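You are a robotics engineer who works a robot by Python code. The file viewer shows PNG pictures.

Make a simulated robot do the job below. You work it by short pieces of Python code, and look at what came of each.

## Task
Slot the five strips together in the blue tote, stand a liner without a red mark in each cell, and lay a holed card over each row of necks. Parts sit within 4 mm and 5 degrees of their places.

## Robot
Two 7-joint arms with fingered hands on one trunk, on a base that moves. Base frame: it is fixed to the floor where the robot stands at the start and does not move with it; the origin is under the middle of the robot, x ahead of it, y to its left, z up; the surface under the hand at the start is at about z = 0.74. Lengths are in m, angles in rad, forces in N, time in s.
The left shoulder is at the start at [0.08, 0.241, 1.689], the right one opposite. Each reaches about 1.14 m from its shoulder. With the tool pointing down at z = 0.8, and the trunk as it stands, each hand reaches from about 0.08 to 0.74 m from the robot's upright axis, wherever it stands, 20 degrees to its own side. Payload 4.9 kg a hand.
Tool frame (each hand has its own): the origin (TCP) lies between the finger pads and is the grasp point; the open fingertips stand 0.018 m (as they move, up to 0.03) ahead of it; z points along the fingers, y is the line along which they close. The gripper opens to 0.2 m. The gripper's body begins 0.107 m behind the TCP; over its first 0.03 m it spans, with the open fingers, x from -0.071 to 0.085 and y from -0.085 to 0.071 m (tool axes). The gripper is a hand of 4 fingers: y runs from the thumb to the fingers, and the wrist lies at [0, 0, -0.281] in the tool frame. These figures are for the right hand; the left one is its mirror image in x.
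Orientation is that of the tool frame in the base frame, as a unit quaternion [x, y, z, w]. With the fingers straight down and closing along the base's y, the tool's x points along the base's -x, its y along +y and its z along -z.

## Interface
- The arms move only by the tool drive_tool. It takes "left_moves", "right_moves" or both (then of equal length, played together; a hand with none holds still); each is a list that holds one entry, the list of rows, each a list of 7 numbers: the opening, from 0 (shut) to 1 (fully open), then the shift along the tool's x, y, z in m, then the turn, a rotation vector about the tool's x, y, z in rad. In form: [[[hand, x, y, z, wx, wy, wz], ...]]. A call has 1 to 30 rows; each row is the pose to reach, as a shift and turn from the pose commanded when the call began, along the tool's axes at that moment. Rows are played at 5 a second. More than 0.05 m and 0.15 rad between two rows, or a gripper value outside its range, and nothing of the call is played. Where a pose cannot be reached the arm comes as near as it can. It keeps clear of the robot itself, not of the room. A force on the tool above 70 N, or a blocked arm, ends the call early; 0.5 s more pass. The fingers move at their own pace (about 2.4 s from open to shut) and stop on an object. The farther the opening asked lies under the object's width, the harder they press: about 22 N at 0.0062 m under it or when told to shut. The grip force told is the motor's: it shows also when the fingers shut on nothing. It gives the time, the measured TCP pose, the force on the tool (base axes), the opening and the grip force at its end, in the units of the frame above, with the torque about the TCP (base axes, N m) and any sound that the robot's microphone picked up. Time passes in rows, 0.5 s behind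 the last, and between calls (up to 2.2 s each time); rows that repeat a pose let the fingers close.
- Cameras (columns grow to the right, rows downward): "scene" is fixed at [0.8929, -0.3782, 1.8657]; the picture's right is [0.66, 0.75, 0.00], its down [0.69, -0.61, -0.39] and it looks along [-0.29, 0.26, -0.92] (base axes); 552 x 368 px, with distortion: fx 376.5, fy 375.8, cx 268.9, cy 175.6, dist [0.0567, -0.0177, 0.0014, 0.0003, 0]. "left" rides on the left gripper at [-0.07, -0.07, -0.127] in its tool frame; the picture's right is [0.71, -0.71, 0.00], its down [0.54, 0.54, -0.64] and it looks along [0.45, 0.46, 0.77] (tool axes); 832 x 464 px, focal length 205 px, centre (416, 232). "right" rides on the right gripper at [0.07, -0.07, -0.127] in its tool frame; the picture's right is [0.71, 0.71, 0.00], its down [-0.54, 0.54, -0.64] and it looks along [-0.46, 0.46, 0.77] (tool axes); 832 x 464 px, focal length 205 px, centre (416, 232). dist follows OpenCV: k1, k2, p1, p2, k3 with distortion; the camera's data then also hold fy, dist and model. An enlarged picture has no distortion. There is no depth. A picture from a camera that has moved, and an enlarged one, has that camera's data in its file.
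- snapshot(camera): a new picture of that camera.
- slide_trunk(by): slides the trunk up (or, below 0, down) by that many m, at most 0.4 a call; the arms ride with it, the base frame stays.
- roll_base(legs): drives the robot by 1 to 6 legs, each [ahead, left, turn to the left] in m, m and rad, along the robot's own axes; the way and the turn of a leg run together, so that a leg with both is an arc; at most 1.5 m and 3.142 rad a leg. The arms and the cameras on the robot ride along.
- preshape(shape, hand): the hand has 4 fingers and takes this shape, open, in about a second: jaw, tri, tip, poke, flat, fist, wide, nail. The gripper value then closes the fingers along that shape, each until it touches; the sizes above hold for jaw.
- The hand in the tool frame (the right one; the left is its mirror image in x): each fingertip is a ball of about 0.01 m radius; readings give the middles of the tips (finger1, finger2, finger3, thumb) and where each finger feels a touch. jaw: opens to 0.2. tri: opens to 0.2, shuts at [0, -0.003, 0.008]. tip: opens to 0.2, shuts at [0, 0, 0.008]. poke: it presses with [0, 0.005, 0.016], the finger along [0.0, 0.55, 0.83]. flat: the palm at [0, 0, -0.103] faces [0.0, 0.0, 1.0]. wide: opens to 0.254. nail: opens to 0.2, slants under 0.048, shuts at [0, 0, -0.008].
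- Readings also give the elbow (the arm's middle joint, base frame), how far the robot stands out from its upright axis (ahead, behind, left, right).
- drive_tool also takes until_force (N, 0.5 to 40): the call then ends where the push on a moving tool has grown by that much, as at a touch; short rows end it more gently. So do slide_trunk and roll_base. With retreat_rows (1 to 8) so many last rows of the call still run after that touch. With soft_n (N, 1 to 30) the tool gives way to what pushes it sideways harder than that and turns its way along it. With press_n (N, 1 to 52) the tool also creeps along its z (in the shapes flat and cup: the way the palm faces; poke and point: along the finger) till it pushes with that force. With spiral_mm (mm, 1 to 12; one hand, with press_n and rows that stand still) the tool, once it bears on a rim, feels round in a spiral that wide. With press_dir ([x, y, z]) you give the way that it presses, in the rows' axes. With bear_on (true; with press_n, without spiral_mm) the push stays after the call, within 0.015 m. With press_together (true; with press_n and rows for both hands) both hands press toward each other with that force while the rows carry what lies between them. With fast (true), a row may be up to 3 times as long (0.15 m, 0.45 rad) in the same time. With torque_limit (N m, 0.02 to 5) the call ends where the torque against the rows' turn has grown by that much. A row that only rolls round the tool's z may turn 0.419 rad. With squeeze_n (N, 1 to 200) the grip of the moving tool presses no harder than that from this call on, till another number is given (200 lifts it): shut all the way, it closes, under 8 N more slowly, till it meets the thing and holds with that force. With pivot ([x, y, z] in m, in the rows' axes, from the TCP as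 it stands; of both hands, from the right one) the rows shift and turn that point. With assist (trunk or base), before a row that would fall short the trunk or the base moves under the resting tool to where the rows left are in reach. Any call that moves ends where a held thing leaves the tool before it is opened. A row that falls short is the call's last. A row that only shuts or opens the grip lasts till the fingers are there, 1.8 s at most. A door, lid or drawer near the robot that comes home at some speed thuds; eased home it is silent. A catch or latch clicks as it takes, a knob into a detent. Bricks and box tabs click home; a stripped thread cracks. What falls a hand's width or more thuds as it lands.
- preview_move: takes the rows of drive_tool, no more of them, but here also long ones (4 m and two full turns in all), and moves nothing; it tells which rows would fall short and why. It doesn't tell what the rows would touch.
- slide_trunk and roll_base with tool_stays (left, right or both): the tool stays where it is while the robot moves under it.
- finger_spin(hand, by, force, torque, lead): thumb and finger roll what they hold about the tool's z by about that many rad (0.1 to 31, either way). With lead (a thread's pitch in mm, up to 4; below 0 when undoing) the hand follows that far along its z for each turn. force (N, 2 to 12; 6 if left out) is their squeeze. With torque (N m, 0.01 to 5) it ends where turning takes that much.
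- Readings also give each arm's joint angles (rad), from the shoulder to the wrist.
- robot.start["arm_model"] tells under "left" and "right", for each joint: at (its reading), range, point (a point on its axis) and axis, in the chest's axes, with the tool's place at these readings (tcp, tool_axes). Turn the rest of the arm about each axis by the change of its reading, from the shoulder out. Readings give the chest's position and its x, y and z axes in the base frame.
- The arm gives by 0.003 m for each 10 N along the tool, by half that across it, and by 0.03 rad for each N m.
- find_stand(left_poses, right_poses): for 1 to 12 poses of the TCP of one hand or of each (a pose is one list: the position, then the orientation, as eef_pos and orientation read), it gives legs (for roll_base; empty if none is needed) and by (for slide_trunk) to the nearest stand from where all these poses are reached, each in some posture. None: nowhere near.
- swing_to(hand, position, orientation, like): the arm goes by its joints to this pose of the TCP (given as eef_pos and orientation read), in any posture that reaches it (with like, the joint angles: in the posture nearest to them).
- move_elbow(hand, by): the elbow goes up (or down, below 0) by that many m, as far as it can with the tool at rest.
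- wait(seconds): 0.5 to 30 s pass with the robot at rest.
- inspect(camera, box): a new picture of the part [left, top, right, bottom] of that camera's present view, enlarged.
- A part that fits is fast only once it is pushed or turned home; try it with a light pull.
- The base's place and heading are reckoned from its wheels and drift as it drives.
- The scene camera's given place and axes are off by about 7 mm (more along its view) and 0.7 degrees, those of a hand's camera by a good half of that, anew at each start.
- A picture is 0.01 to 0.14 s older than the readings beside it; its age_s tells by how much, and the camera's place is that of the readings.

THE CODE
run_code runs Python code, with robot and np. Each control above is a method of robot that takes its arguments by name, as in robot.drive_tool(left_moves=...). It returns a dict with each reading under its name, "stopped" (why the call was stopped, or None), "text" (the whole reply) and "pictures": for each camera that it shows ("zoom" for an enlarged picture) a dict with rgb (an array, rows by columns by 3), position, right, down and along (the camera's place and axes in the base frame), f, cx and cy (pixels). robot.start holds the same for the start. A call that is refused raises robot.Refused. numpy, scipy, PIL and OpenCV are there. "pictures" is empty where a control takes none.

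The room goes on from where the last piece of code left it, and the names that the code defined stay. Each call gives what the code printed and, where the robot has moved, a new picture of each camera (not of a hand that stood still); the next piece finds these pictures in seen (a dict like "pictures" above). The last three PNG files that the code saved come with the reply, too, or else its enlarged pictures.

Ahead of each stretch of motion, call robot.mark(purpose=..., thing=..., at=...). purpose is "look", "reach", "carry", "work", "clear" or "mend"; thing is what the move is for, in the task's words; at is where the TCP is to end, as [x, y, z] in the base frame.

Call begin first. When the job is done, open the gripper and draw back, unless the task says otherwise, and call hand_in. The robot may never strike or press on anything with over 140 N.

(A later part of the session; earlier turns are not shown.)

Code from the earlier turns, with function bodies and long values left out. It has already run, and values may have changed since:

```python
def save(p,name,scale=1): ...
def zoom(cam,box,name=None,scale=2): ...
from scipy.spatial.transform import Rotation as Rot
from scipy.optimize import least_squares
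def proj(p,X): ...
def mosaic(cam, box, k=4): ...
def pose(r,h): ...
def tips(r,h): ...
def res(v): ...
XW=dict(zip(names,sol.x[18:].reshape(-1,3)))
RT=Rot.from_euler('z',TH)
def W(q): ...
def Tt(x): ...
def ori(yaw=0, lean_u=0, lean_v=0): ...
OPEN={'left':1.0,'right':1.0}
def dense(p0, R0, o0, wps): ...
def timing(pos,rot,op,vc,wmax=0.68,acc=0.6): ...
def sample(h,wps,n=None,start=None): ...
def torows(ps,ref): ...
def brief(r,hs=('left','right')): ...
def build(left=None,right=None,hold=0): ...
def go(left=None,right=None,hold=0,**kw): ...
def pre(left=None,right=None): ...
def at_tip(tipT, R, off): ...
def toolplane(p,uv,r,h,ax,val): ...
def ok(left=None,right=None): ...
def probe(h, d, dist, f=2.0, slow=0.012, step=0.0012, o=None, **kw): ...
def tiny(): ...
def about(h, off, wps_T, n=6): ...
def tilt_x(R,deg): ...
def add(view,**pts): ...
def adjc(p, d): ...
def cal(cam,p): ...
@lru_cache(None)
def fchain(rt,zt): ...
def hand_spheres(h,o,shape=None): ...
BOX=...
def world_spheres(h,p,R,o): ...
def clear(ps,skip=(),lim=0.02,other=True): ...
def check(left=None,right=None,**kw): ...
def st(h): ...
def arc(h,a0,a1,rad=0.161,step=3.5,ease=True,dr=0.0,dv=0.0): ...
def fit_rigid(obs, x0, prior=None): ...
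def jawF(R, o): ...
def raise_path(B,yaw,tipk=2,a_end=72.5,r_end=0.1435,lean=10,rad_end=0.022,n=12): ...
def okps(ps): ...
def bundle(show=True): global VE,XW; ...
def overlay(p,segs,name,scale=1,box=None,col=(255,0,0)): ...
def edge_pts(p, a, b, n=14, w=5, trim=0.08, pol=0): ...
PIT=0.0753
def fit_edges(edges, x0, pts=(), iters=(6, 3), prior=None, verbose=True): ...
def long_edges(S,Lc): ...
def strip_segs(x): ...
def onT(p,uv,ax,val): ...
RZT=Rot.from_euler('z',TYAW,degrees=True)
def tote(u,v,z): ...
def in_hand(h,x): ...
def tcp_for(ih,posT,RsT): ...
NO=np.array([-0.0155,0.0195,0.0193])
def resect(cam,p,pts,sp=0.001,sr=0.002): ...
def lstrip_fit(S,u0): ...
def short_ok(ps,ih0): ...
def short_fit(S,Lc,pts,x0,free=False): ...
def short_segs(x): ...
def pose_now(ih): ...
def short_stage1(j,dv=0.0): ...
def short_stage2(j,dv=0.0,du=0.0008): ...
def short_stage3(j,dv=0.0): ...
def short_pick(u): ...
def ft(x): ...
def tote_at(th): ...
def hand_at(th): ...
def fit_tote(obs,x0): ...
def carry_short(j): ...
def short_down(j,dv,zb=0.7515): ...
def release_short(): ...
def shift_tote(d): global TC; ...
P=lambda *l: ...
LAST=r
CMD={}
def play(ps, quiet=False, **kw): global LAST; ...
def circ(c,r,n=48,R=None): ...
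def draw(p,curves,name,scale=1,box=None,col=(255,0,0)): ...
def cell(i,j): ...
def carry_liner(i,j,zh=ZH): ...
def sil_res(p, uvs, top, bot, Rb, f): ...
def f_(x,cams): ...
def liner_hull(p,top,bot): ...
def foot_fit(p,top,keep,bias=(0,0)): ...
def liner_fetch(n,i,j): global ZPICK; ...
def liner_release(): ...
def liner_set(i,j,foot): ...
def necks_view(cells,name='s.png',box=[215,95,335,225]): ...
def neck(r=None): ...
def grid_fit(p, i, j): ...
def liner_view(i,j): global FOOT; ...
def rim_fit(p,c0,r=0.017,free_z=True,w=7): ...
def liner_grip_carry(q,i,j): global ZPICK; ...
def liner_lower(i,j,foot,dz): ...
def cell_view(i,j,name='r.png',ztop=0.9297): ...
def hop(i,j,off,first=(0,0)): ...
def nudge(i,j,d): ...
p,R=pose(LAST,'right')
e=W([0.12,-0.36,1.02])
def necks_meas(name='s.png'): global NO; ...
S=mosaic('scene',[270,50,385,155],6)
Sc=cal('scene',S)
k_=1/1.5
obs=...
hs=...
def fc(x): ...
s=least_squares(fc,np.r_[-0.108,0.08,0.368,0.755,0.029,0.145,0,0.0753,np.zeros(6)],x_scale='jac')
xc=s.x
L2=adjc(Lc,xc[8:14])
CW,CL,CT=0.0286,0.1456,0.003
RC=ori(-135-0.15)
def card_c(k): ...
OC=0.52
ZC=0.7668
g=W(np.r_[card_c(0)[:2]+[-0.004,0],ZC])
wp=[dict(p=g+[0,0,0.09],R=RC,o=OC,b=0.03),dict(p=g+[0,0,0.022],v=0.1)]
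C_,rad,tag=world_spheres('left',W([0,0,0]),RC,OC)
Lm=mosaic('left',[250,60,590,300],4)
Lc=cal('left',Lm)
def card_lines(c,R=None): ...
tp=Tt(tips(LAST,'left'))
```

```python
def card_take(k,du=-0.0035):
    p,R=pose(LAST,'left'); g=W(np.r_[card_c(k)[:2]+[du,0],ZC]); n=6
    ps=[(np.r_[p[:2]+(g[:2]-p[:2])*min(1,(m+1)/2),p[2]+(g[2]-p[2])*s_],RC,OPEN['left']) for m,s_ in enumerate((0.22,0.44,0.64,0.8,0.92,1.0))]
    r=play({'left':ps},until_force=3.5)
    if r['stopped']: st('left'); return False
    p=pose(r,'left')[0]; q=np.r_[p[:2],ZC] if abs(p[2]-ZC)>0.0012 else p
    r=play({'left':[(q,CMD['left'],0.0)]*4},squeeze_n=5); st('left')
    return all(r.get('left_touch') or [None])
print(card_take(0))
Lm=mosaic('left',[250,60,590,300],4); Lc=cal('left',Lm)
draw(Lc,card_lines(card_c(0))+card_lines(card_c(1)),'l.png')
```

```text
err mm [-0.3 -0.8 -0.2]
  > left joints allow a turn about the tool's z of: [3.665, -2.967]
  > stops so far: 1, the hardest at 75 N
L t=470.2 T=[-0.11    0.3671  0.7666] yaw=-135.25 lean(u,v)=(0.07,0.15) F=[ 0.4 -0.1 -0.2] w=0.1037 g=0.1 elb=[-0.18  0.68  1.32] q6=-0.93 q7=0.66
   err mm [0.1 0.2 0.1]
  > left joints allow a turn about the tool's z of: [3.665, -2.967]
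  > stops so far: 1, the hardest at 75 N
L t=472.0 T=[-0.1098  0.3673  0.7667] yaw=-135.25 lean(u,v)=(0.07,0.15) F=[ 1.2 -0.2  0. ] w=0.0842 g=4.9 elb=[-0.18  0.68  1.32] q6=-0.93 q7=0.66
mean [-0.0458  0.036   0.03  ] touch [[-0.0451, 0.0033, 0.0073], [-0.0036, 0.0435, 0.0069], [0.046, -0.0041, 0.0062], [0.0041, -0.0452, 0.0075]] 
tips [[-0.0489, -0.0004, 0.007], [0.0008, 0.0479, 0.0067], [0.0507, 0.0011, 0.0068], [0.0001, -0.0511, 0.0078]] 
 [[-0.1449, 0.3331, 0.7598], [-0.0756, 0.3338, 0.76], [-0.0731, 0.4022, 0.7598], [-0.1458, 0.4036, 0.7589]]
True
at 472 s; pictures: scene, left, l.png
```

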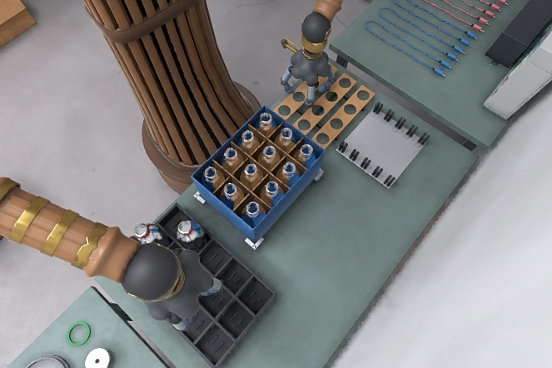

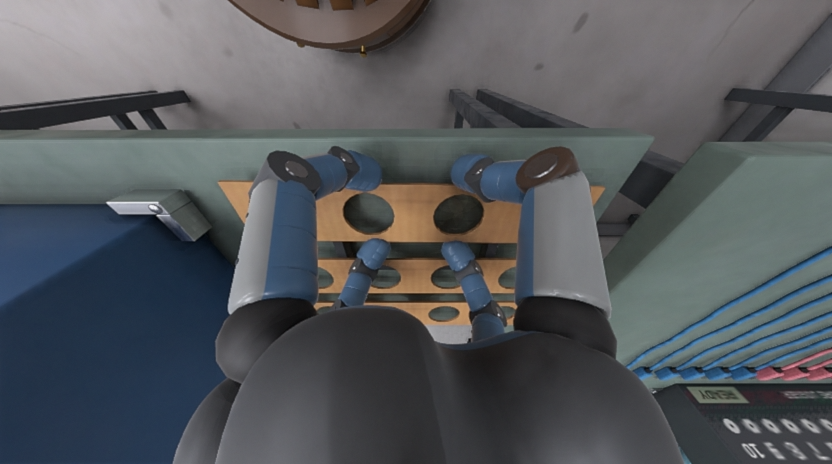

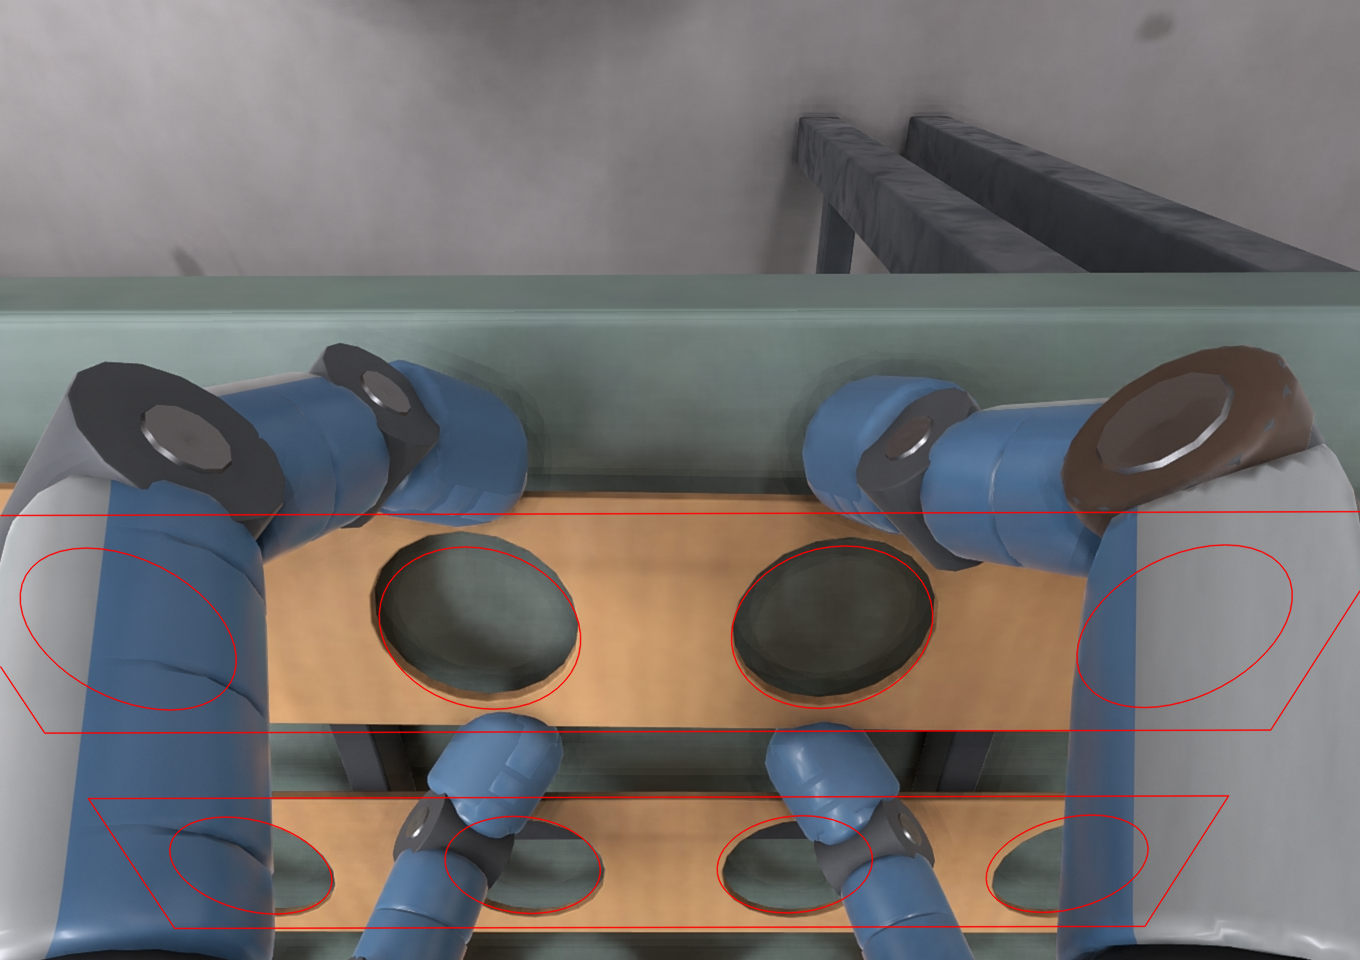

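```python
def card_carry(i):
    p,R=pose(LAST,'left'); e=W(tote(i*PIT,0,0.955))
    wp=[dict(p=p+[0,0,0.02],v=0.05),dict(p=np.r_[p[:2],0.98],b=0.035,v=0.18),dict(p=np.r_[e[:2],0.972],R=ori(-135.25),b=0.012,v=0.2),dict(p=e,v=0.06)]
    check(wp)
    if not ok(wp): return False
    robot.mark(purpose='carry',thing='holed card',at=W(tote(i*PIT,0,0.93)).tolist())
    r=go(wp); st('left'); return not r['stopped']
print(card_carry(0))
Lm=mosaic('left',[205,130,625,300],4); save(Lm,'l.png')
S=mosaic('scene',[185,90,335,245],6); save(S,'s.png',1.3)
Rm=mosaic('right',[560,0,832,180],4); save(Rm,'r.png')
```

```text
19 rows; near: {('left', 'table'): (0.0177, 'tip0', 0), ('left', 'necks'): (0.0057, 'tip0', 18)}
reach True
   err mm [1.7 1.7 0.8]
  > left joints allow a turn about the tool's z of: [3.84, -2.793]
  > stops so far: 1, the hardest at 75 N
L t=476.2 T=[0.0052 0.0016 0.9558] yaw=-135.25 lean(u,v)=(0.11,0.04) F=[0.6 0.3 0.2] w=0.0837 g=4.6 elb=[-0.03  0.4   1.35] q6=-1.33 q7=0.79
mean None touch [[-0.045, 0.0028, 0.0073], [-0.0039, 0.0444, 0.0066], [0.0457, -0.0054, 0.0081], [0.0037, -0.0451, 0.0087]] 
tips [[-0.0491, -0.0008, 0.0072], [0.0017, 0.0477, 0.007], [0.0518, 0.0012, 0.0082], [0.0001, -0.0511, 0.0078]] 
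 [[-0.0302, -0.0324, 0.9487], [0.04, -0.0311, 0.9488], [0.0429, 0.0372, 0.9475], [-0.0307, 0.0379, 0.948]]
True
at 476 s; pictures: scene, left, l.png, s.png, r.png
```

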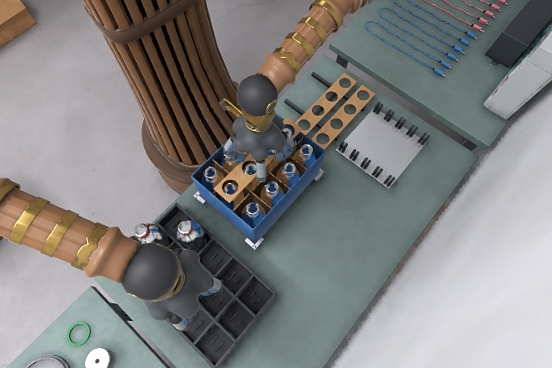

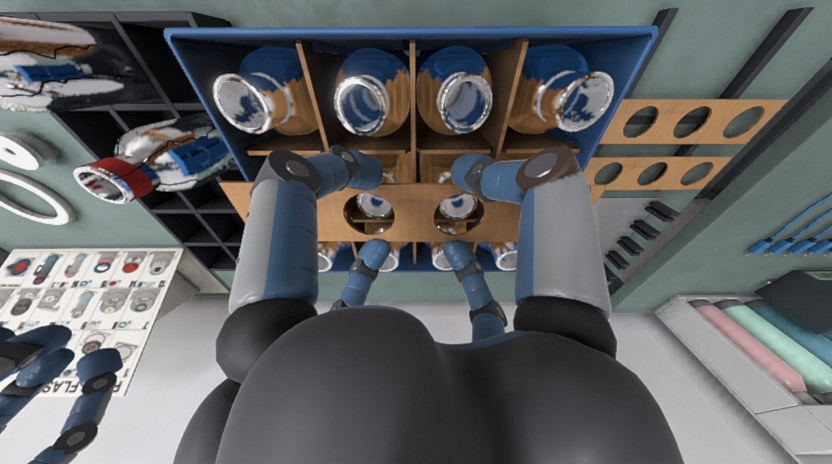

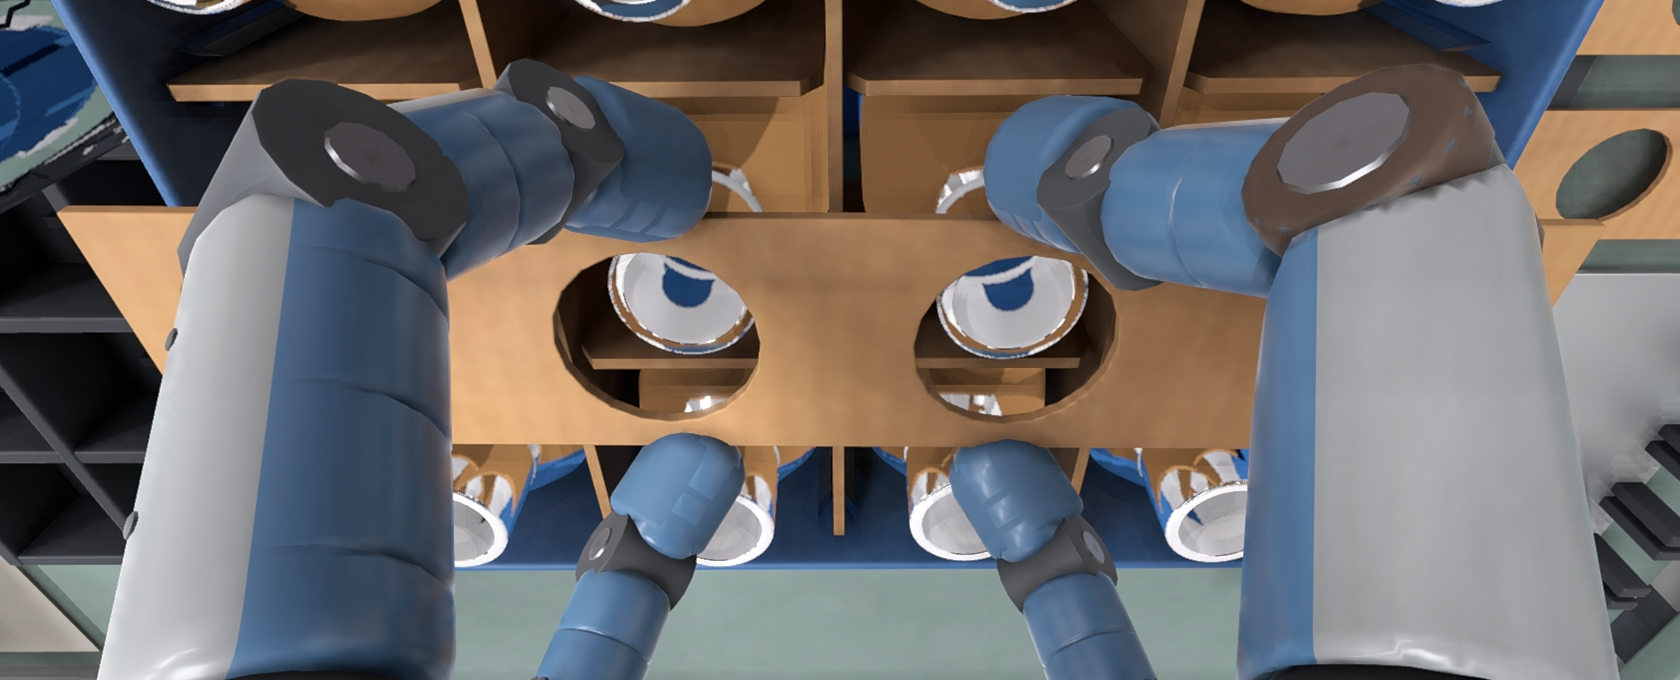

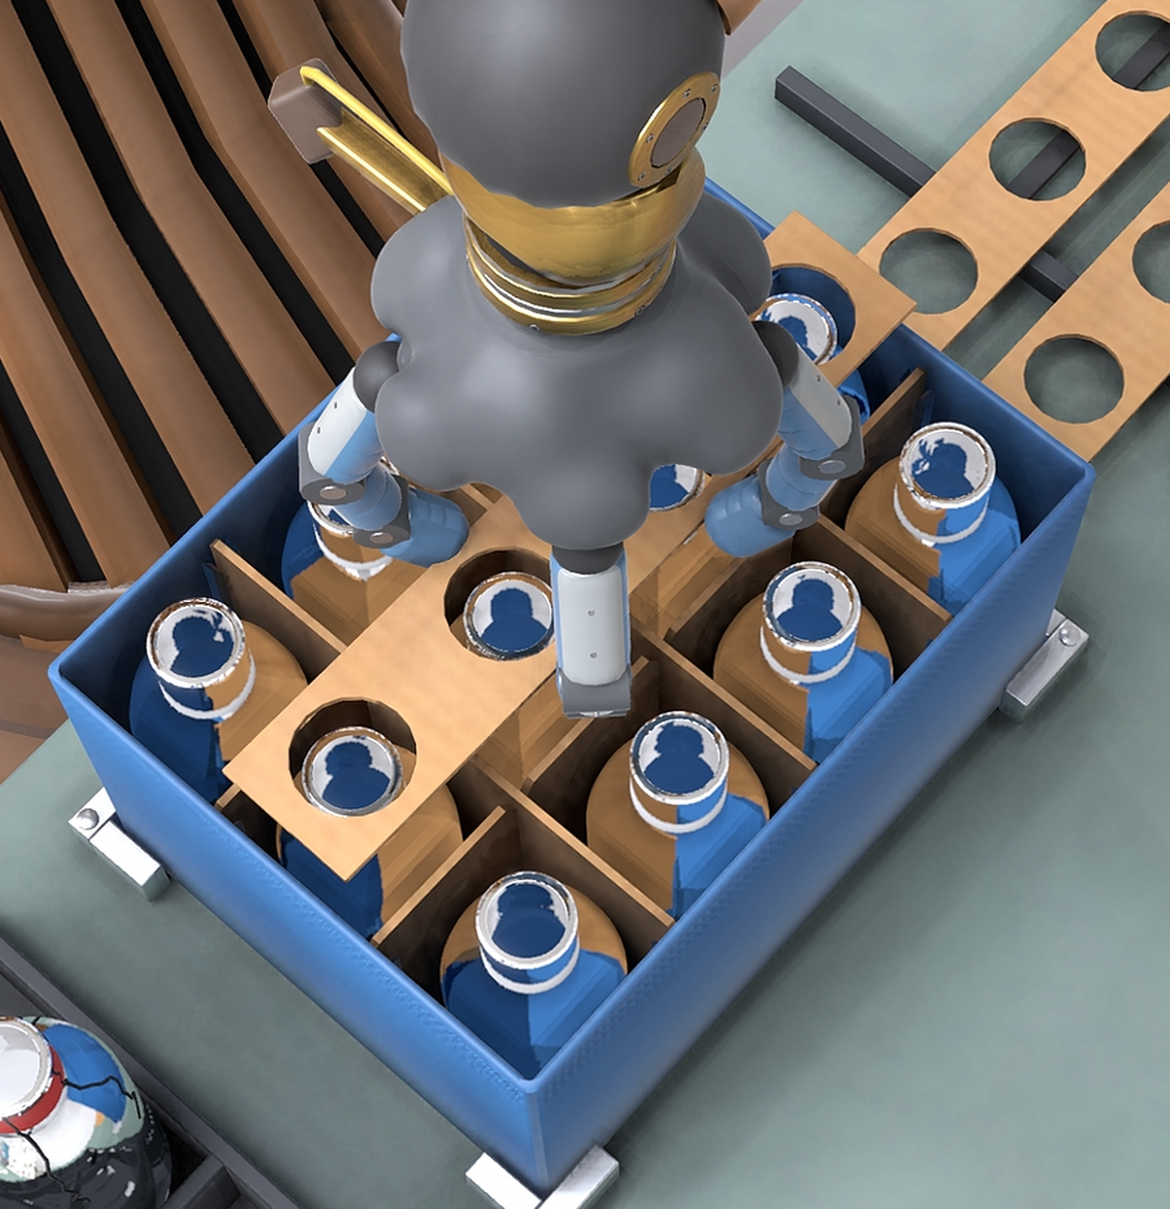

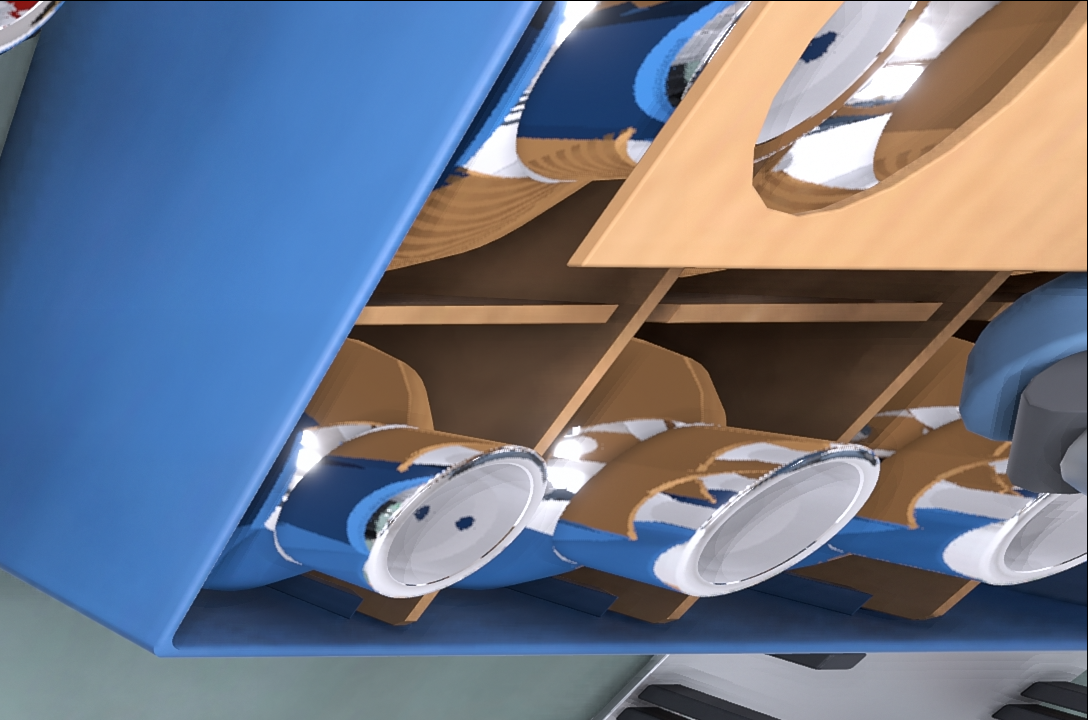

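```python
def left_resect(rows):
    Lb=mosaic('left',[190,20,640,300],3); Lc=cal('left',Lb); ob={}
    for i,j in rows:
        c0=np.r_[cell(i,j)+NO[i,j],0.93]; c,s_=rim_fit(Lc,c0,free_z=False,w=5); print('  rim',(i,j),np.round((c-c0)*1000,1)[:2],round(s_))
        XW['k%d%d'%(i+1,j)]=W(c0); ob['k%d%d'%(i+1,j)]=proj(Lc,W(c))[0]
    Lr=resect('left',Lb,ob,sp=0.0015,sr=0.002); return Lr
def with_pose(p,q):
    o=dict(p)
    for k in ('position','right','down','along'): o[k]=q[k]
    return o
Lr=with_pose(Lm,left_resect([(-1,0),(-1,1),(-1,2),(-1,3)])); Sc=cal('scene',S); sc=lambda uv:(np.array(uv)+0.5)/1.3-0.5
pts=[(Sc,sc((223,769)),(-CW,-CL,0)),(Sc,sc((347,877)),(CW,-CL,0)),(Sc,sc((795,212)),(-CW,CL,0)),(Sc,sc((917,303)),(CW,CL,0)),(Lr,np.array([58,211]),(-CW,-CL,0)),(Lr,np.array([1604,226]),(-CW,CL,0))]
def card_fit(Sc,Lr,pts,x0):
    E_=[(Sc,(-CW,-CL,0),(CW,-CL,0),6),(Sc,(-CW,-CL,0),(-CW,-0.06,0),8),(Sc,(-CW,CL,0),(CW,CL,0),6),(Lr,(CW,-0.018,0),(CW,0.018,0),6),(Lr,(CW,-0.085,0),(CW,-0.052,0),5),(Lr,(CW,0.052,0),(CW,0.085,0),5),(Lr,(-CW,-0.02,-CT),(-CW,0.02,-CT),6)]
    return fit_edges(E_,x0,pts,iters=(5,3))
p,R=pose(LAST,'left')
s=least_squares(lambda x:np.concatenate([proj(c,W(x[:3]+Rot.from_rotvec(x[3:]).apply(l)))[0]-uv for c,uv,l in pts]),np.r_[Tt(p)-[0,0,0.007],0,0,0],x_scale='jac'); print(s.x[:3],np.degrees(s.x[3:]),s.fun.round(1))
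xk=card_fit(Sc,Lr,pts,s.x); print('in hand',xk[:3]-Tt(p))
def card_target(i):
    N_=np.array([cell(i,j)+NO[i,j] for j in range(4)]); c0=tote(i*PIT,0,0)[:2]; y0=RZT.as_rotvec()[2]
    def gap(x): return np.linalg.norm(N_-(x[:2]+np.array([[-np.sin(x[2]),np.cos(x[2])]])*((np.arange(4)-1.5)*PIT)[:,None]),axis=1)
    s=least_squares(lambda x:np.r_[(gap(x)*1000)**2,(x[:2]-c0)*1500,(x[2]-y0)*200],np.r_[c0,y0],x_scale='jac'); print('target off',np.round((s.x[:2]-c0)*1000,1),'yaw',np.degrees(s.x[2]).round(2),'neck-hole',np.round(gap(s.x)*1000,1))
    return s.x
TG=card_target(0)
cl=card_lines(xk[:3],Rot.from_rotvec(xk[3:6]))
draw(Lr,cl+[circ(np.r_[cell(i,j)+NO[i,j],0.93],0.017) for i in (0,1) for j in range(4)],'l.png'); draw(Sc,cl,'s.png',scale=1.3)
```

```text
rim (-1, 0) [ 1.  -0.8] 80
  rim (-1, 1) [1.5 0.3] 84
  rim (-1, 2) [1.3 0.8] 79
  rim (-1, 3) [0.5 0.5] 76
resect [-0.0005 -0.0014  0.0002  0.0002  0.0009  0.001 ] 2.3
[0.0038 0.0005 0.9481] [-0.2328 -0.8821 -1.11  ] [-0.3 -0.2 -1.7  0.4  0.8 -0.7 -0.1  0.1  0.4  0.5 -0.  -0.3]
res [(6, -1.3, 0.3), (8, 0.3, 0.1), (6, 0.6, 0.2), (6, 0.0, 0.2), (5, -0.1, 0.2), (5, 0.3, 0.2), (5, -0.2, 0.2), (2, -0.2, 0.5), (2, -0.3, 1.3), (2, -0.4, 0.4), (2, -0.2, 0.4), (2, -0.5, 0.7), (2, 0.5, 0.1)]
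sd [0.1196 0.2468 0.1784] [0.0976 0.2136 0.0683] []
pose [0.0037 0.0001 0.9482] [-0.08 -0.4  -1.08] []
in hand [-0.0015 -0.0015 -0.0076]
target off [-1.1  1.4] yaw -0.95 neck-hole [1.9 1.9 1.2 0.9]
at 476 s; pictures: l.png, s.png
```

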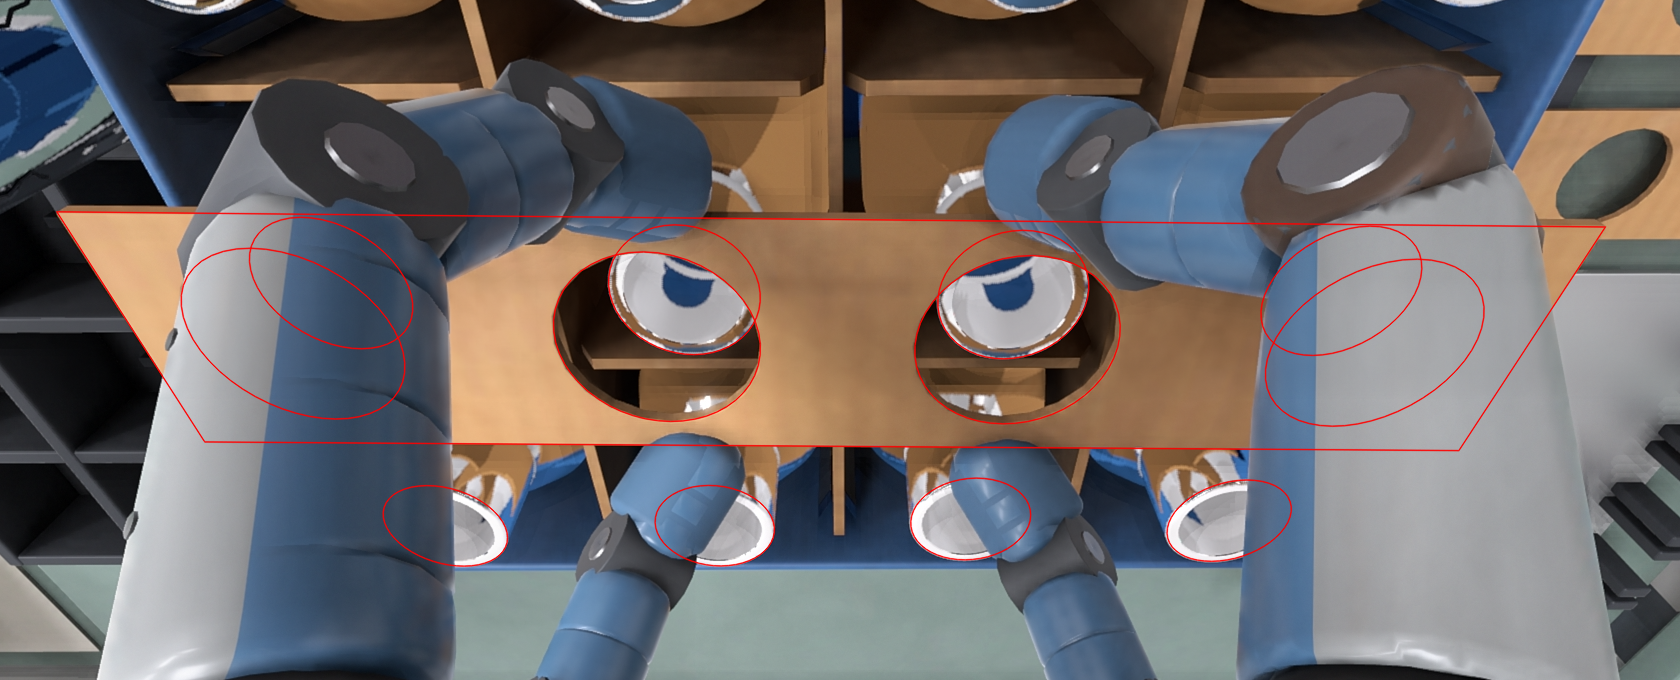

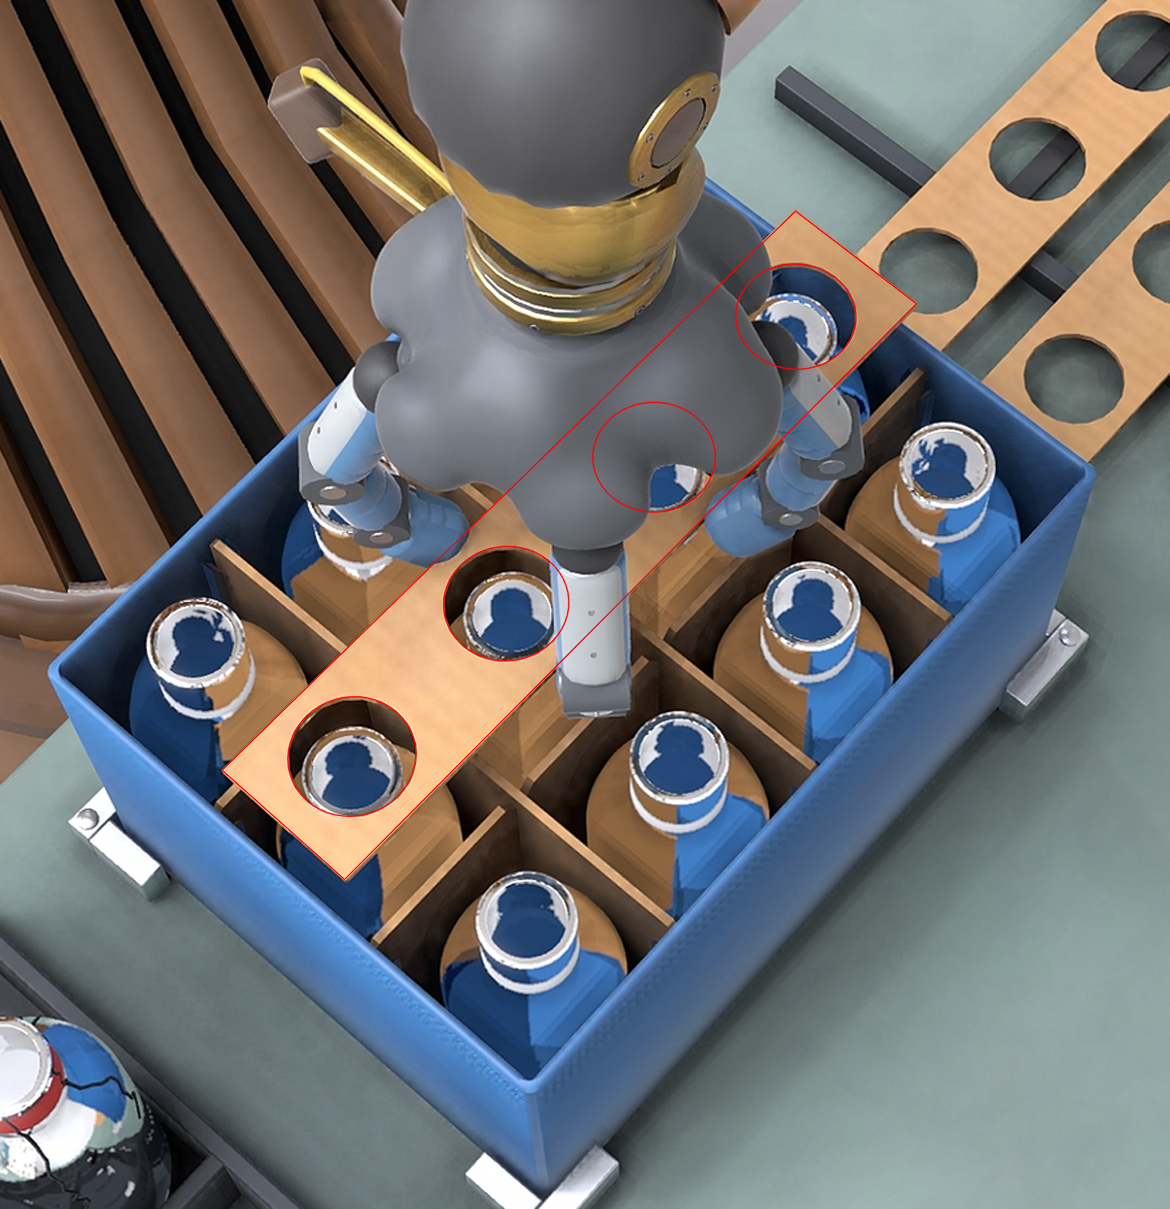

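```python
def card_lower(i,xk,tg,ztip):
    p,R=pose(LAST,'left'); ih=in_hand('left',xk)
    q,Rq=tcp_for(ih,np.r_[tg[:2],xk[2]],Rot.from_euler('z',tg[2])); q[2]=p[2]; z1=ztip+0.008
    zs=np.r_[p[2]-0.003,p[2]-0.007,np.linspace(p[2]-0.011,z1,max(2,int(np.ceil((p[2]-0.011-z1)/0.003))+1))]
    ps=[(np.r_[p[:2]+(q[:2]-p[:2])*min(1,(m+1)/2),z],Rq,0.0) for m,z in enumerate(zs)]
    r=play({'left':ps},until_force=2.5); b_,Rb_=pose_now(ih); print('card',np.round(b_,4),'off',np.round((b_[:2]-tg[:2])*1000,1),np.degrees(Rb_.as_rotvec()).round(2)); st('left')
    return not r['stopped']
tg=np.r_[tote(0,0,0)[:2]+[-0.0008,0.0009],np.radians(-0.8)]
print(card_lower(0,xk,tg,0.921))
Lm=mosaic('left',[205,130,625,300],4); save(Lm,'l.png')
S=mosaic('scene',[185,90,335,245],6); save(S,'s.png',1.3)
```

```text
err mm [-1.2 -0.   2.1]
  > left joints allow a turn about the tool's z of: [3.84, -2.793]
  > stops so far: 1, the hardest at 75 N
L t=479.0 T=[0.0031 0.0022 0.9311] yaw=-135.25 lean(u,v)=(0.44,-0.21) F=[0.3 0.2 0.3] w=0.0838 g=4.8 elb=[-0.04  0.4   1.34] q6=-1.31 q7=0.76
card [0.0015 0.0008 0.9235] off [-1.2  0. ] [ 0.16 -0.07 -1.08]
mean None touch [[-0.0451, 0.0027, 0.0067], [-0.0032, 0.0438, 0.0067], [0.0455, -0.0036, 0.0072], [0.0049, -0.0453, 0.0086]] 
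tips [[-0.0491, -0.0008, 0.0072], [0.0002, 0.0475, 0.0065], [0.0511, 0.0005, 0.0077], [0.0001, -0.0511, 0.0078]] 
 [[-0.0324, -0.0317, 0.924], [0.0366, -0.0313, 0.9242], [0.0397, 0.0379, 0.9233], [-0.0329, 0.0386, 0.9237]]
True
at 479 s; pictures: scene, left, l.png, s.png
```

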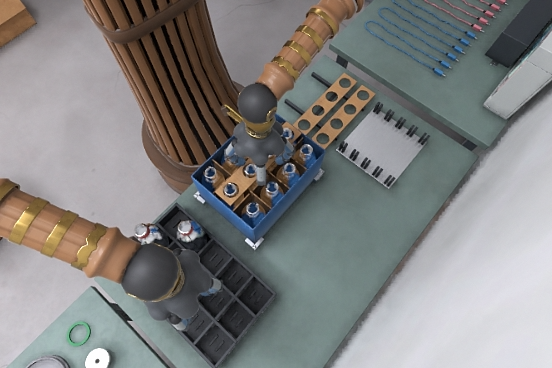

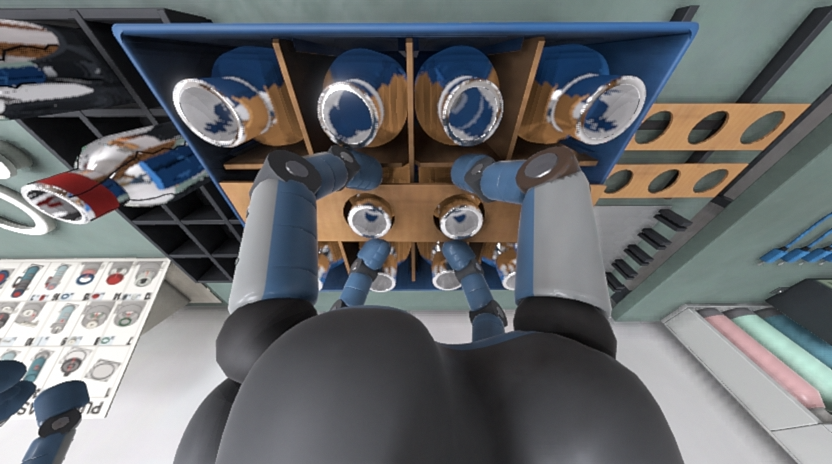

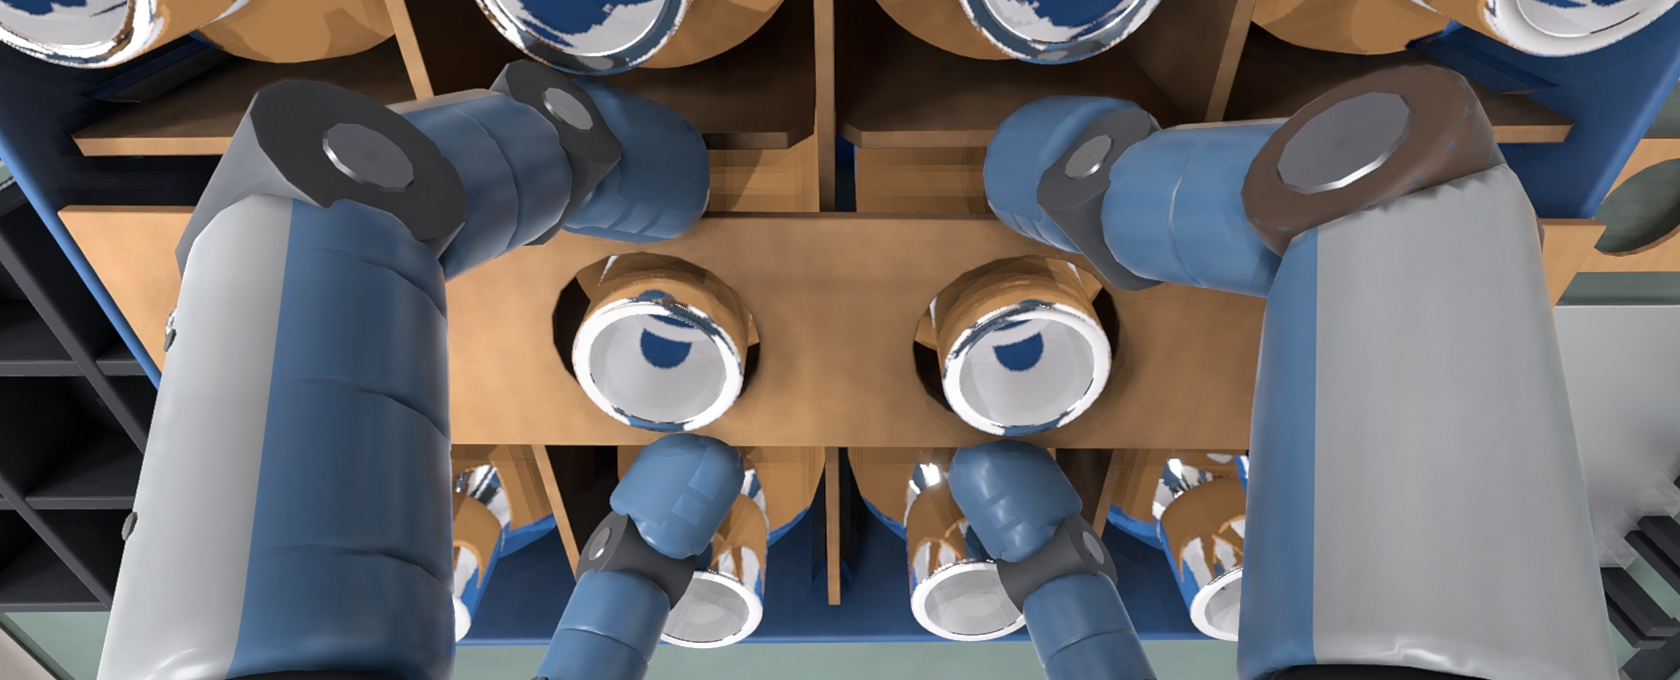

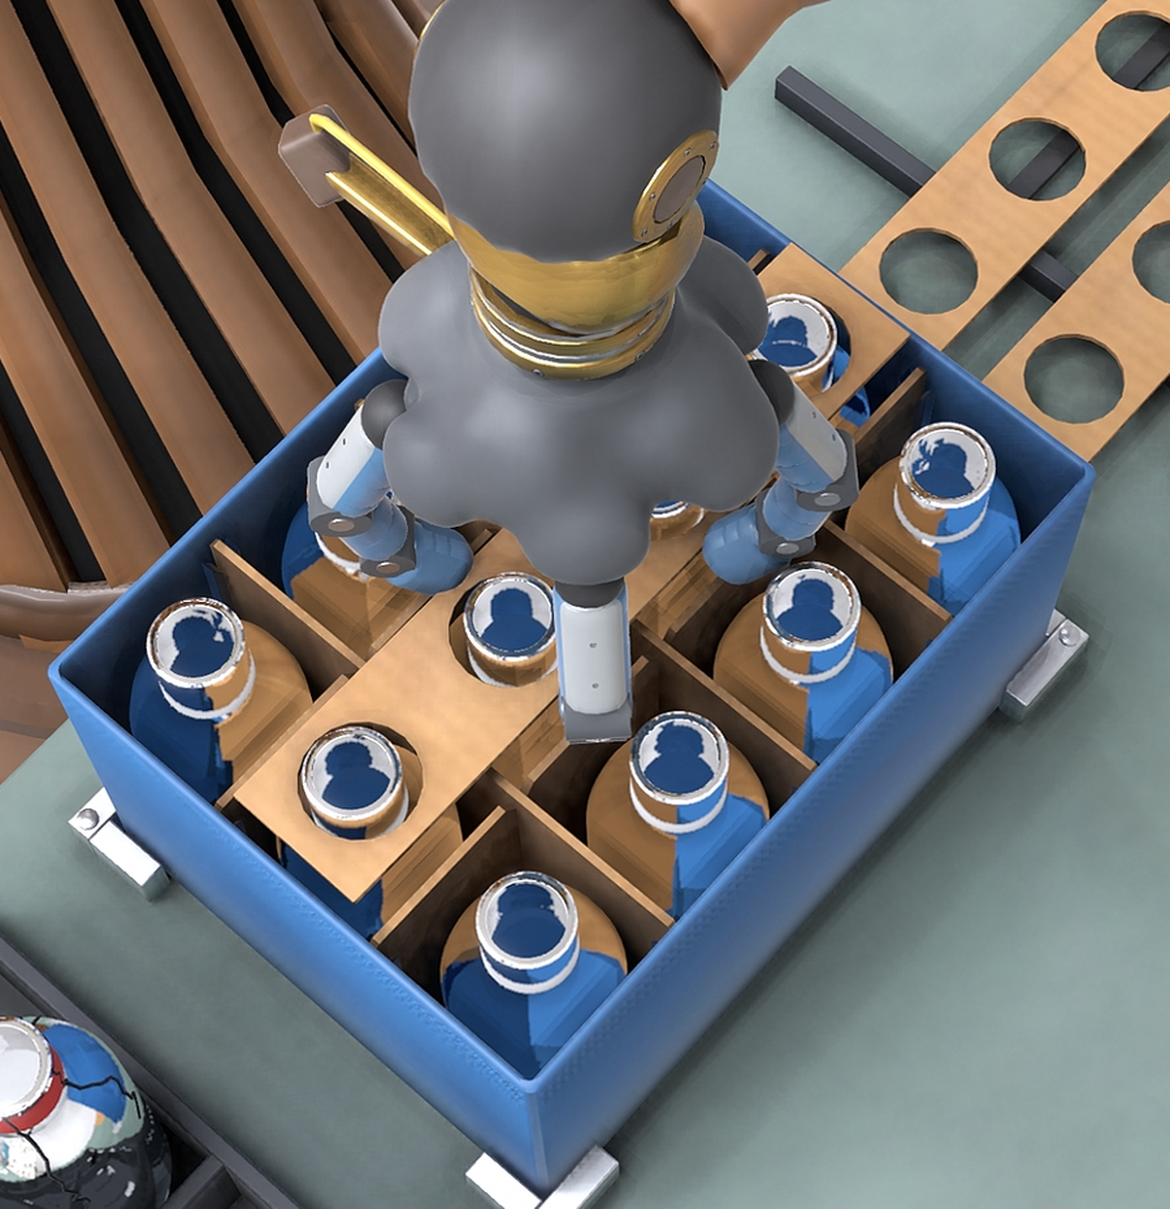

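```python
def card_release(d=(0,0,0),o=0.485):
    p,R=pose(LAST,'left'); D=RT.apply(d); Rc_=CMD['left']
    ps=([(p+D*0.5,Rc_,0.0),(p+D,Rc_,0.0),(p+D,Rc_,0.0)] if np.linalg.norm(D)>0 else [])+[(p+D,Rc_,o)]
    r=play({'left':ps}); st('left'); return r
r=card_release((0.0008,0,-0.0035))
Lm=mosaic('left',[205,130,625,300],4); save(Lm,'l.png')
S=mosaic('scene',[185,90,335,245],6); save(S,'s.png',1.3)
```

```text
err mm [ 1.1 -0.5 -1.5]
  > left joints allow a turn about the tool's z of: [3.84, -2.793]
  > stops so far: 1, the hardest at 75 N
L t=480.8 T=[0.0051 0.0017 0.9261] yaw=-135.25 lean(u,v)=(0.44,-0.21) F=[-0.8 -0.3 -0.3] w=0.0966 g=0.0 elb=[-0.04  0.39  1.34] q6=-1.29 q7=0.76
mean [-0.0858 -0.2008 -0.3   ] touch None 
tips [[-0.0569, 0.0003, 0.0082], [-0.0004, 0.057, 0.0077], [0.0578, -0.0006, 0.0084], [0.0, -0.0574, 0.0078]] 
 [[-0.0352, -0.0386, 0.9181], [0.0448, -0.0391, 0.9179], [0.0456, 0.0428, 0.9175], [-0.0354, 0.0425, 0.9188]]
at 481 s; pictures: scene, left, l.png, s.png
```

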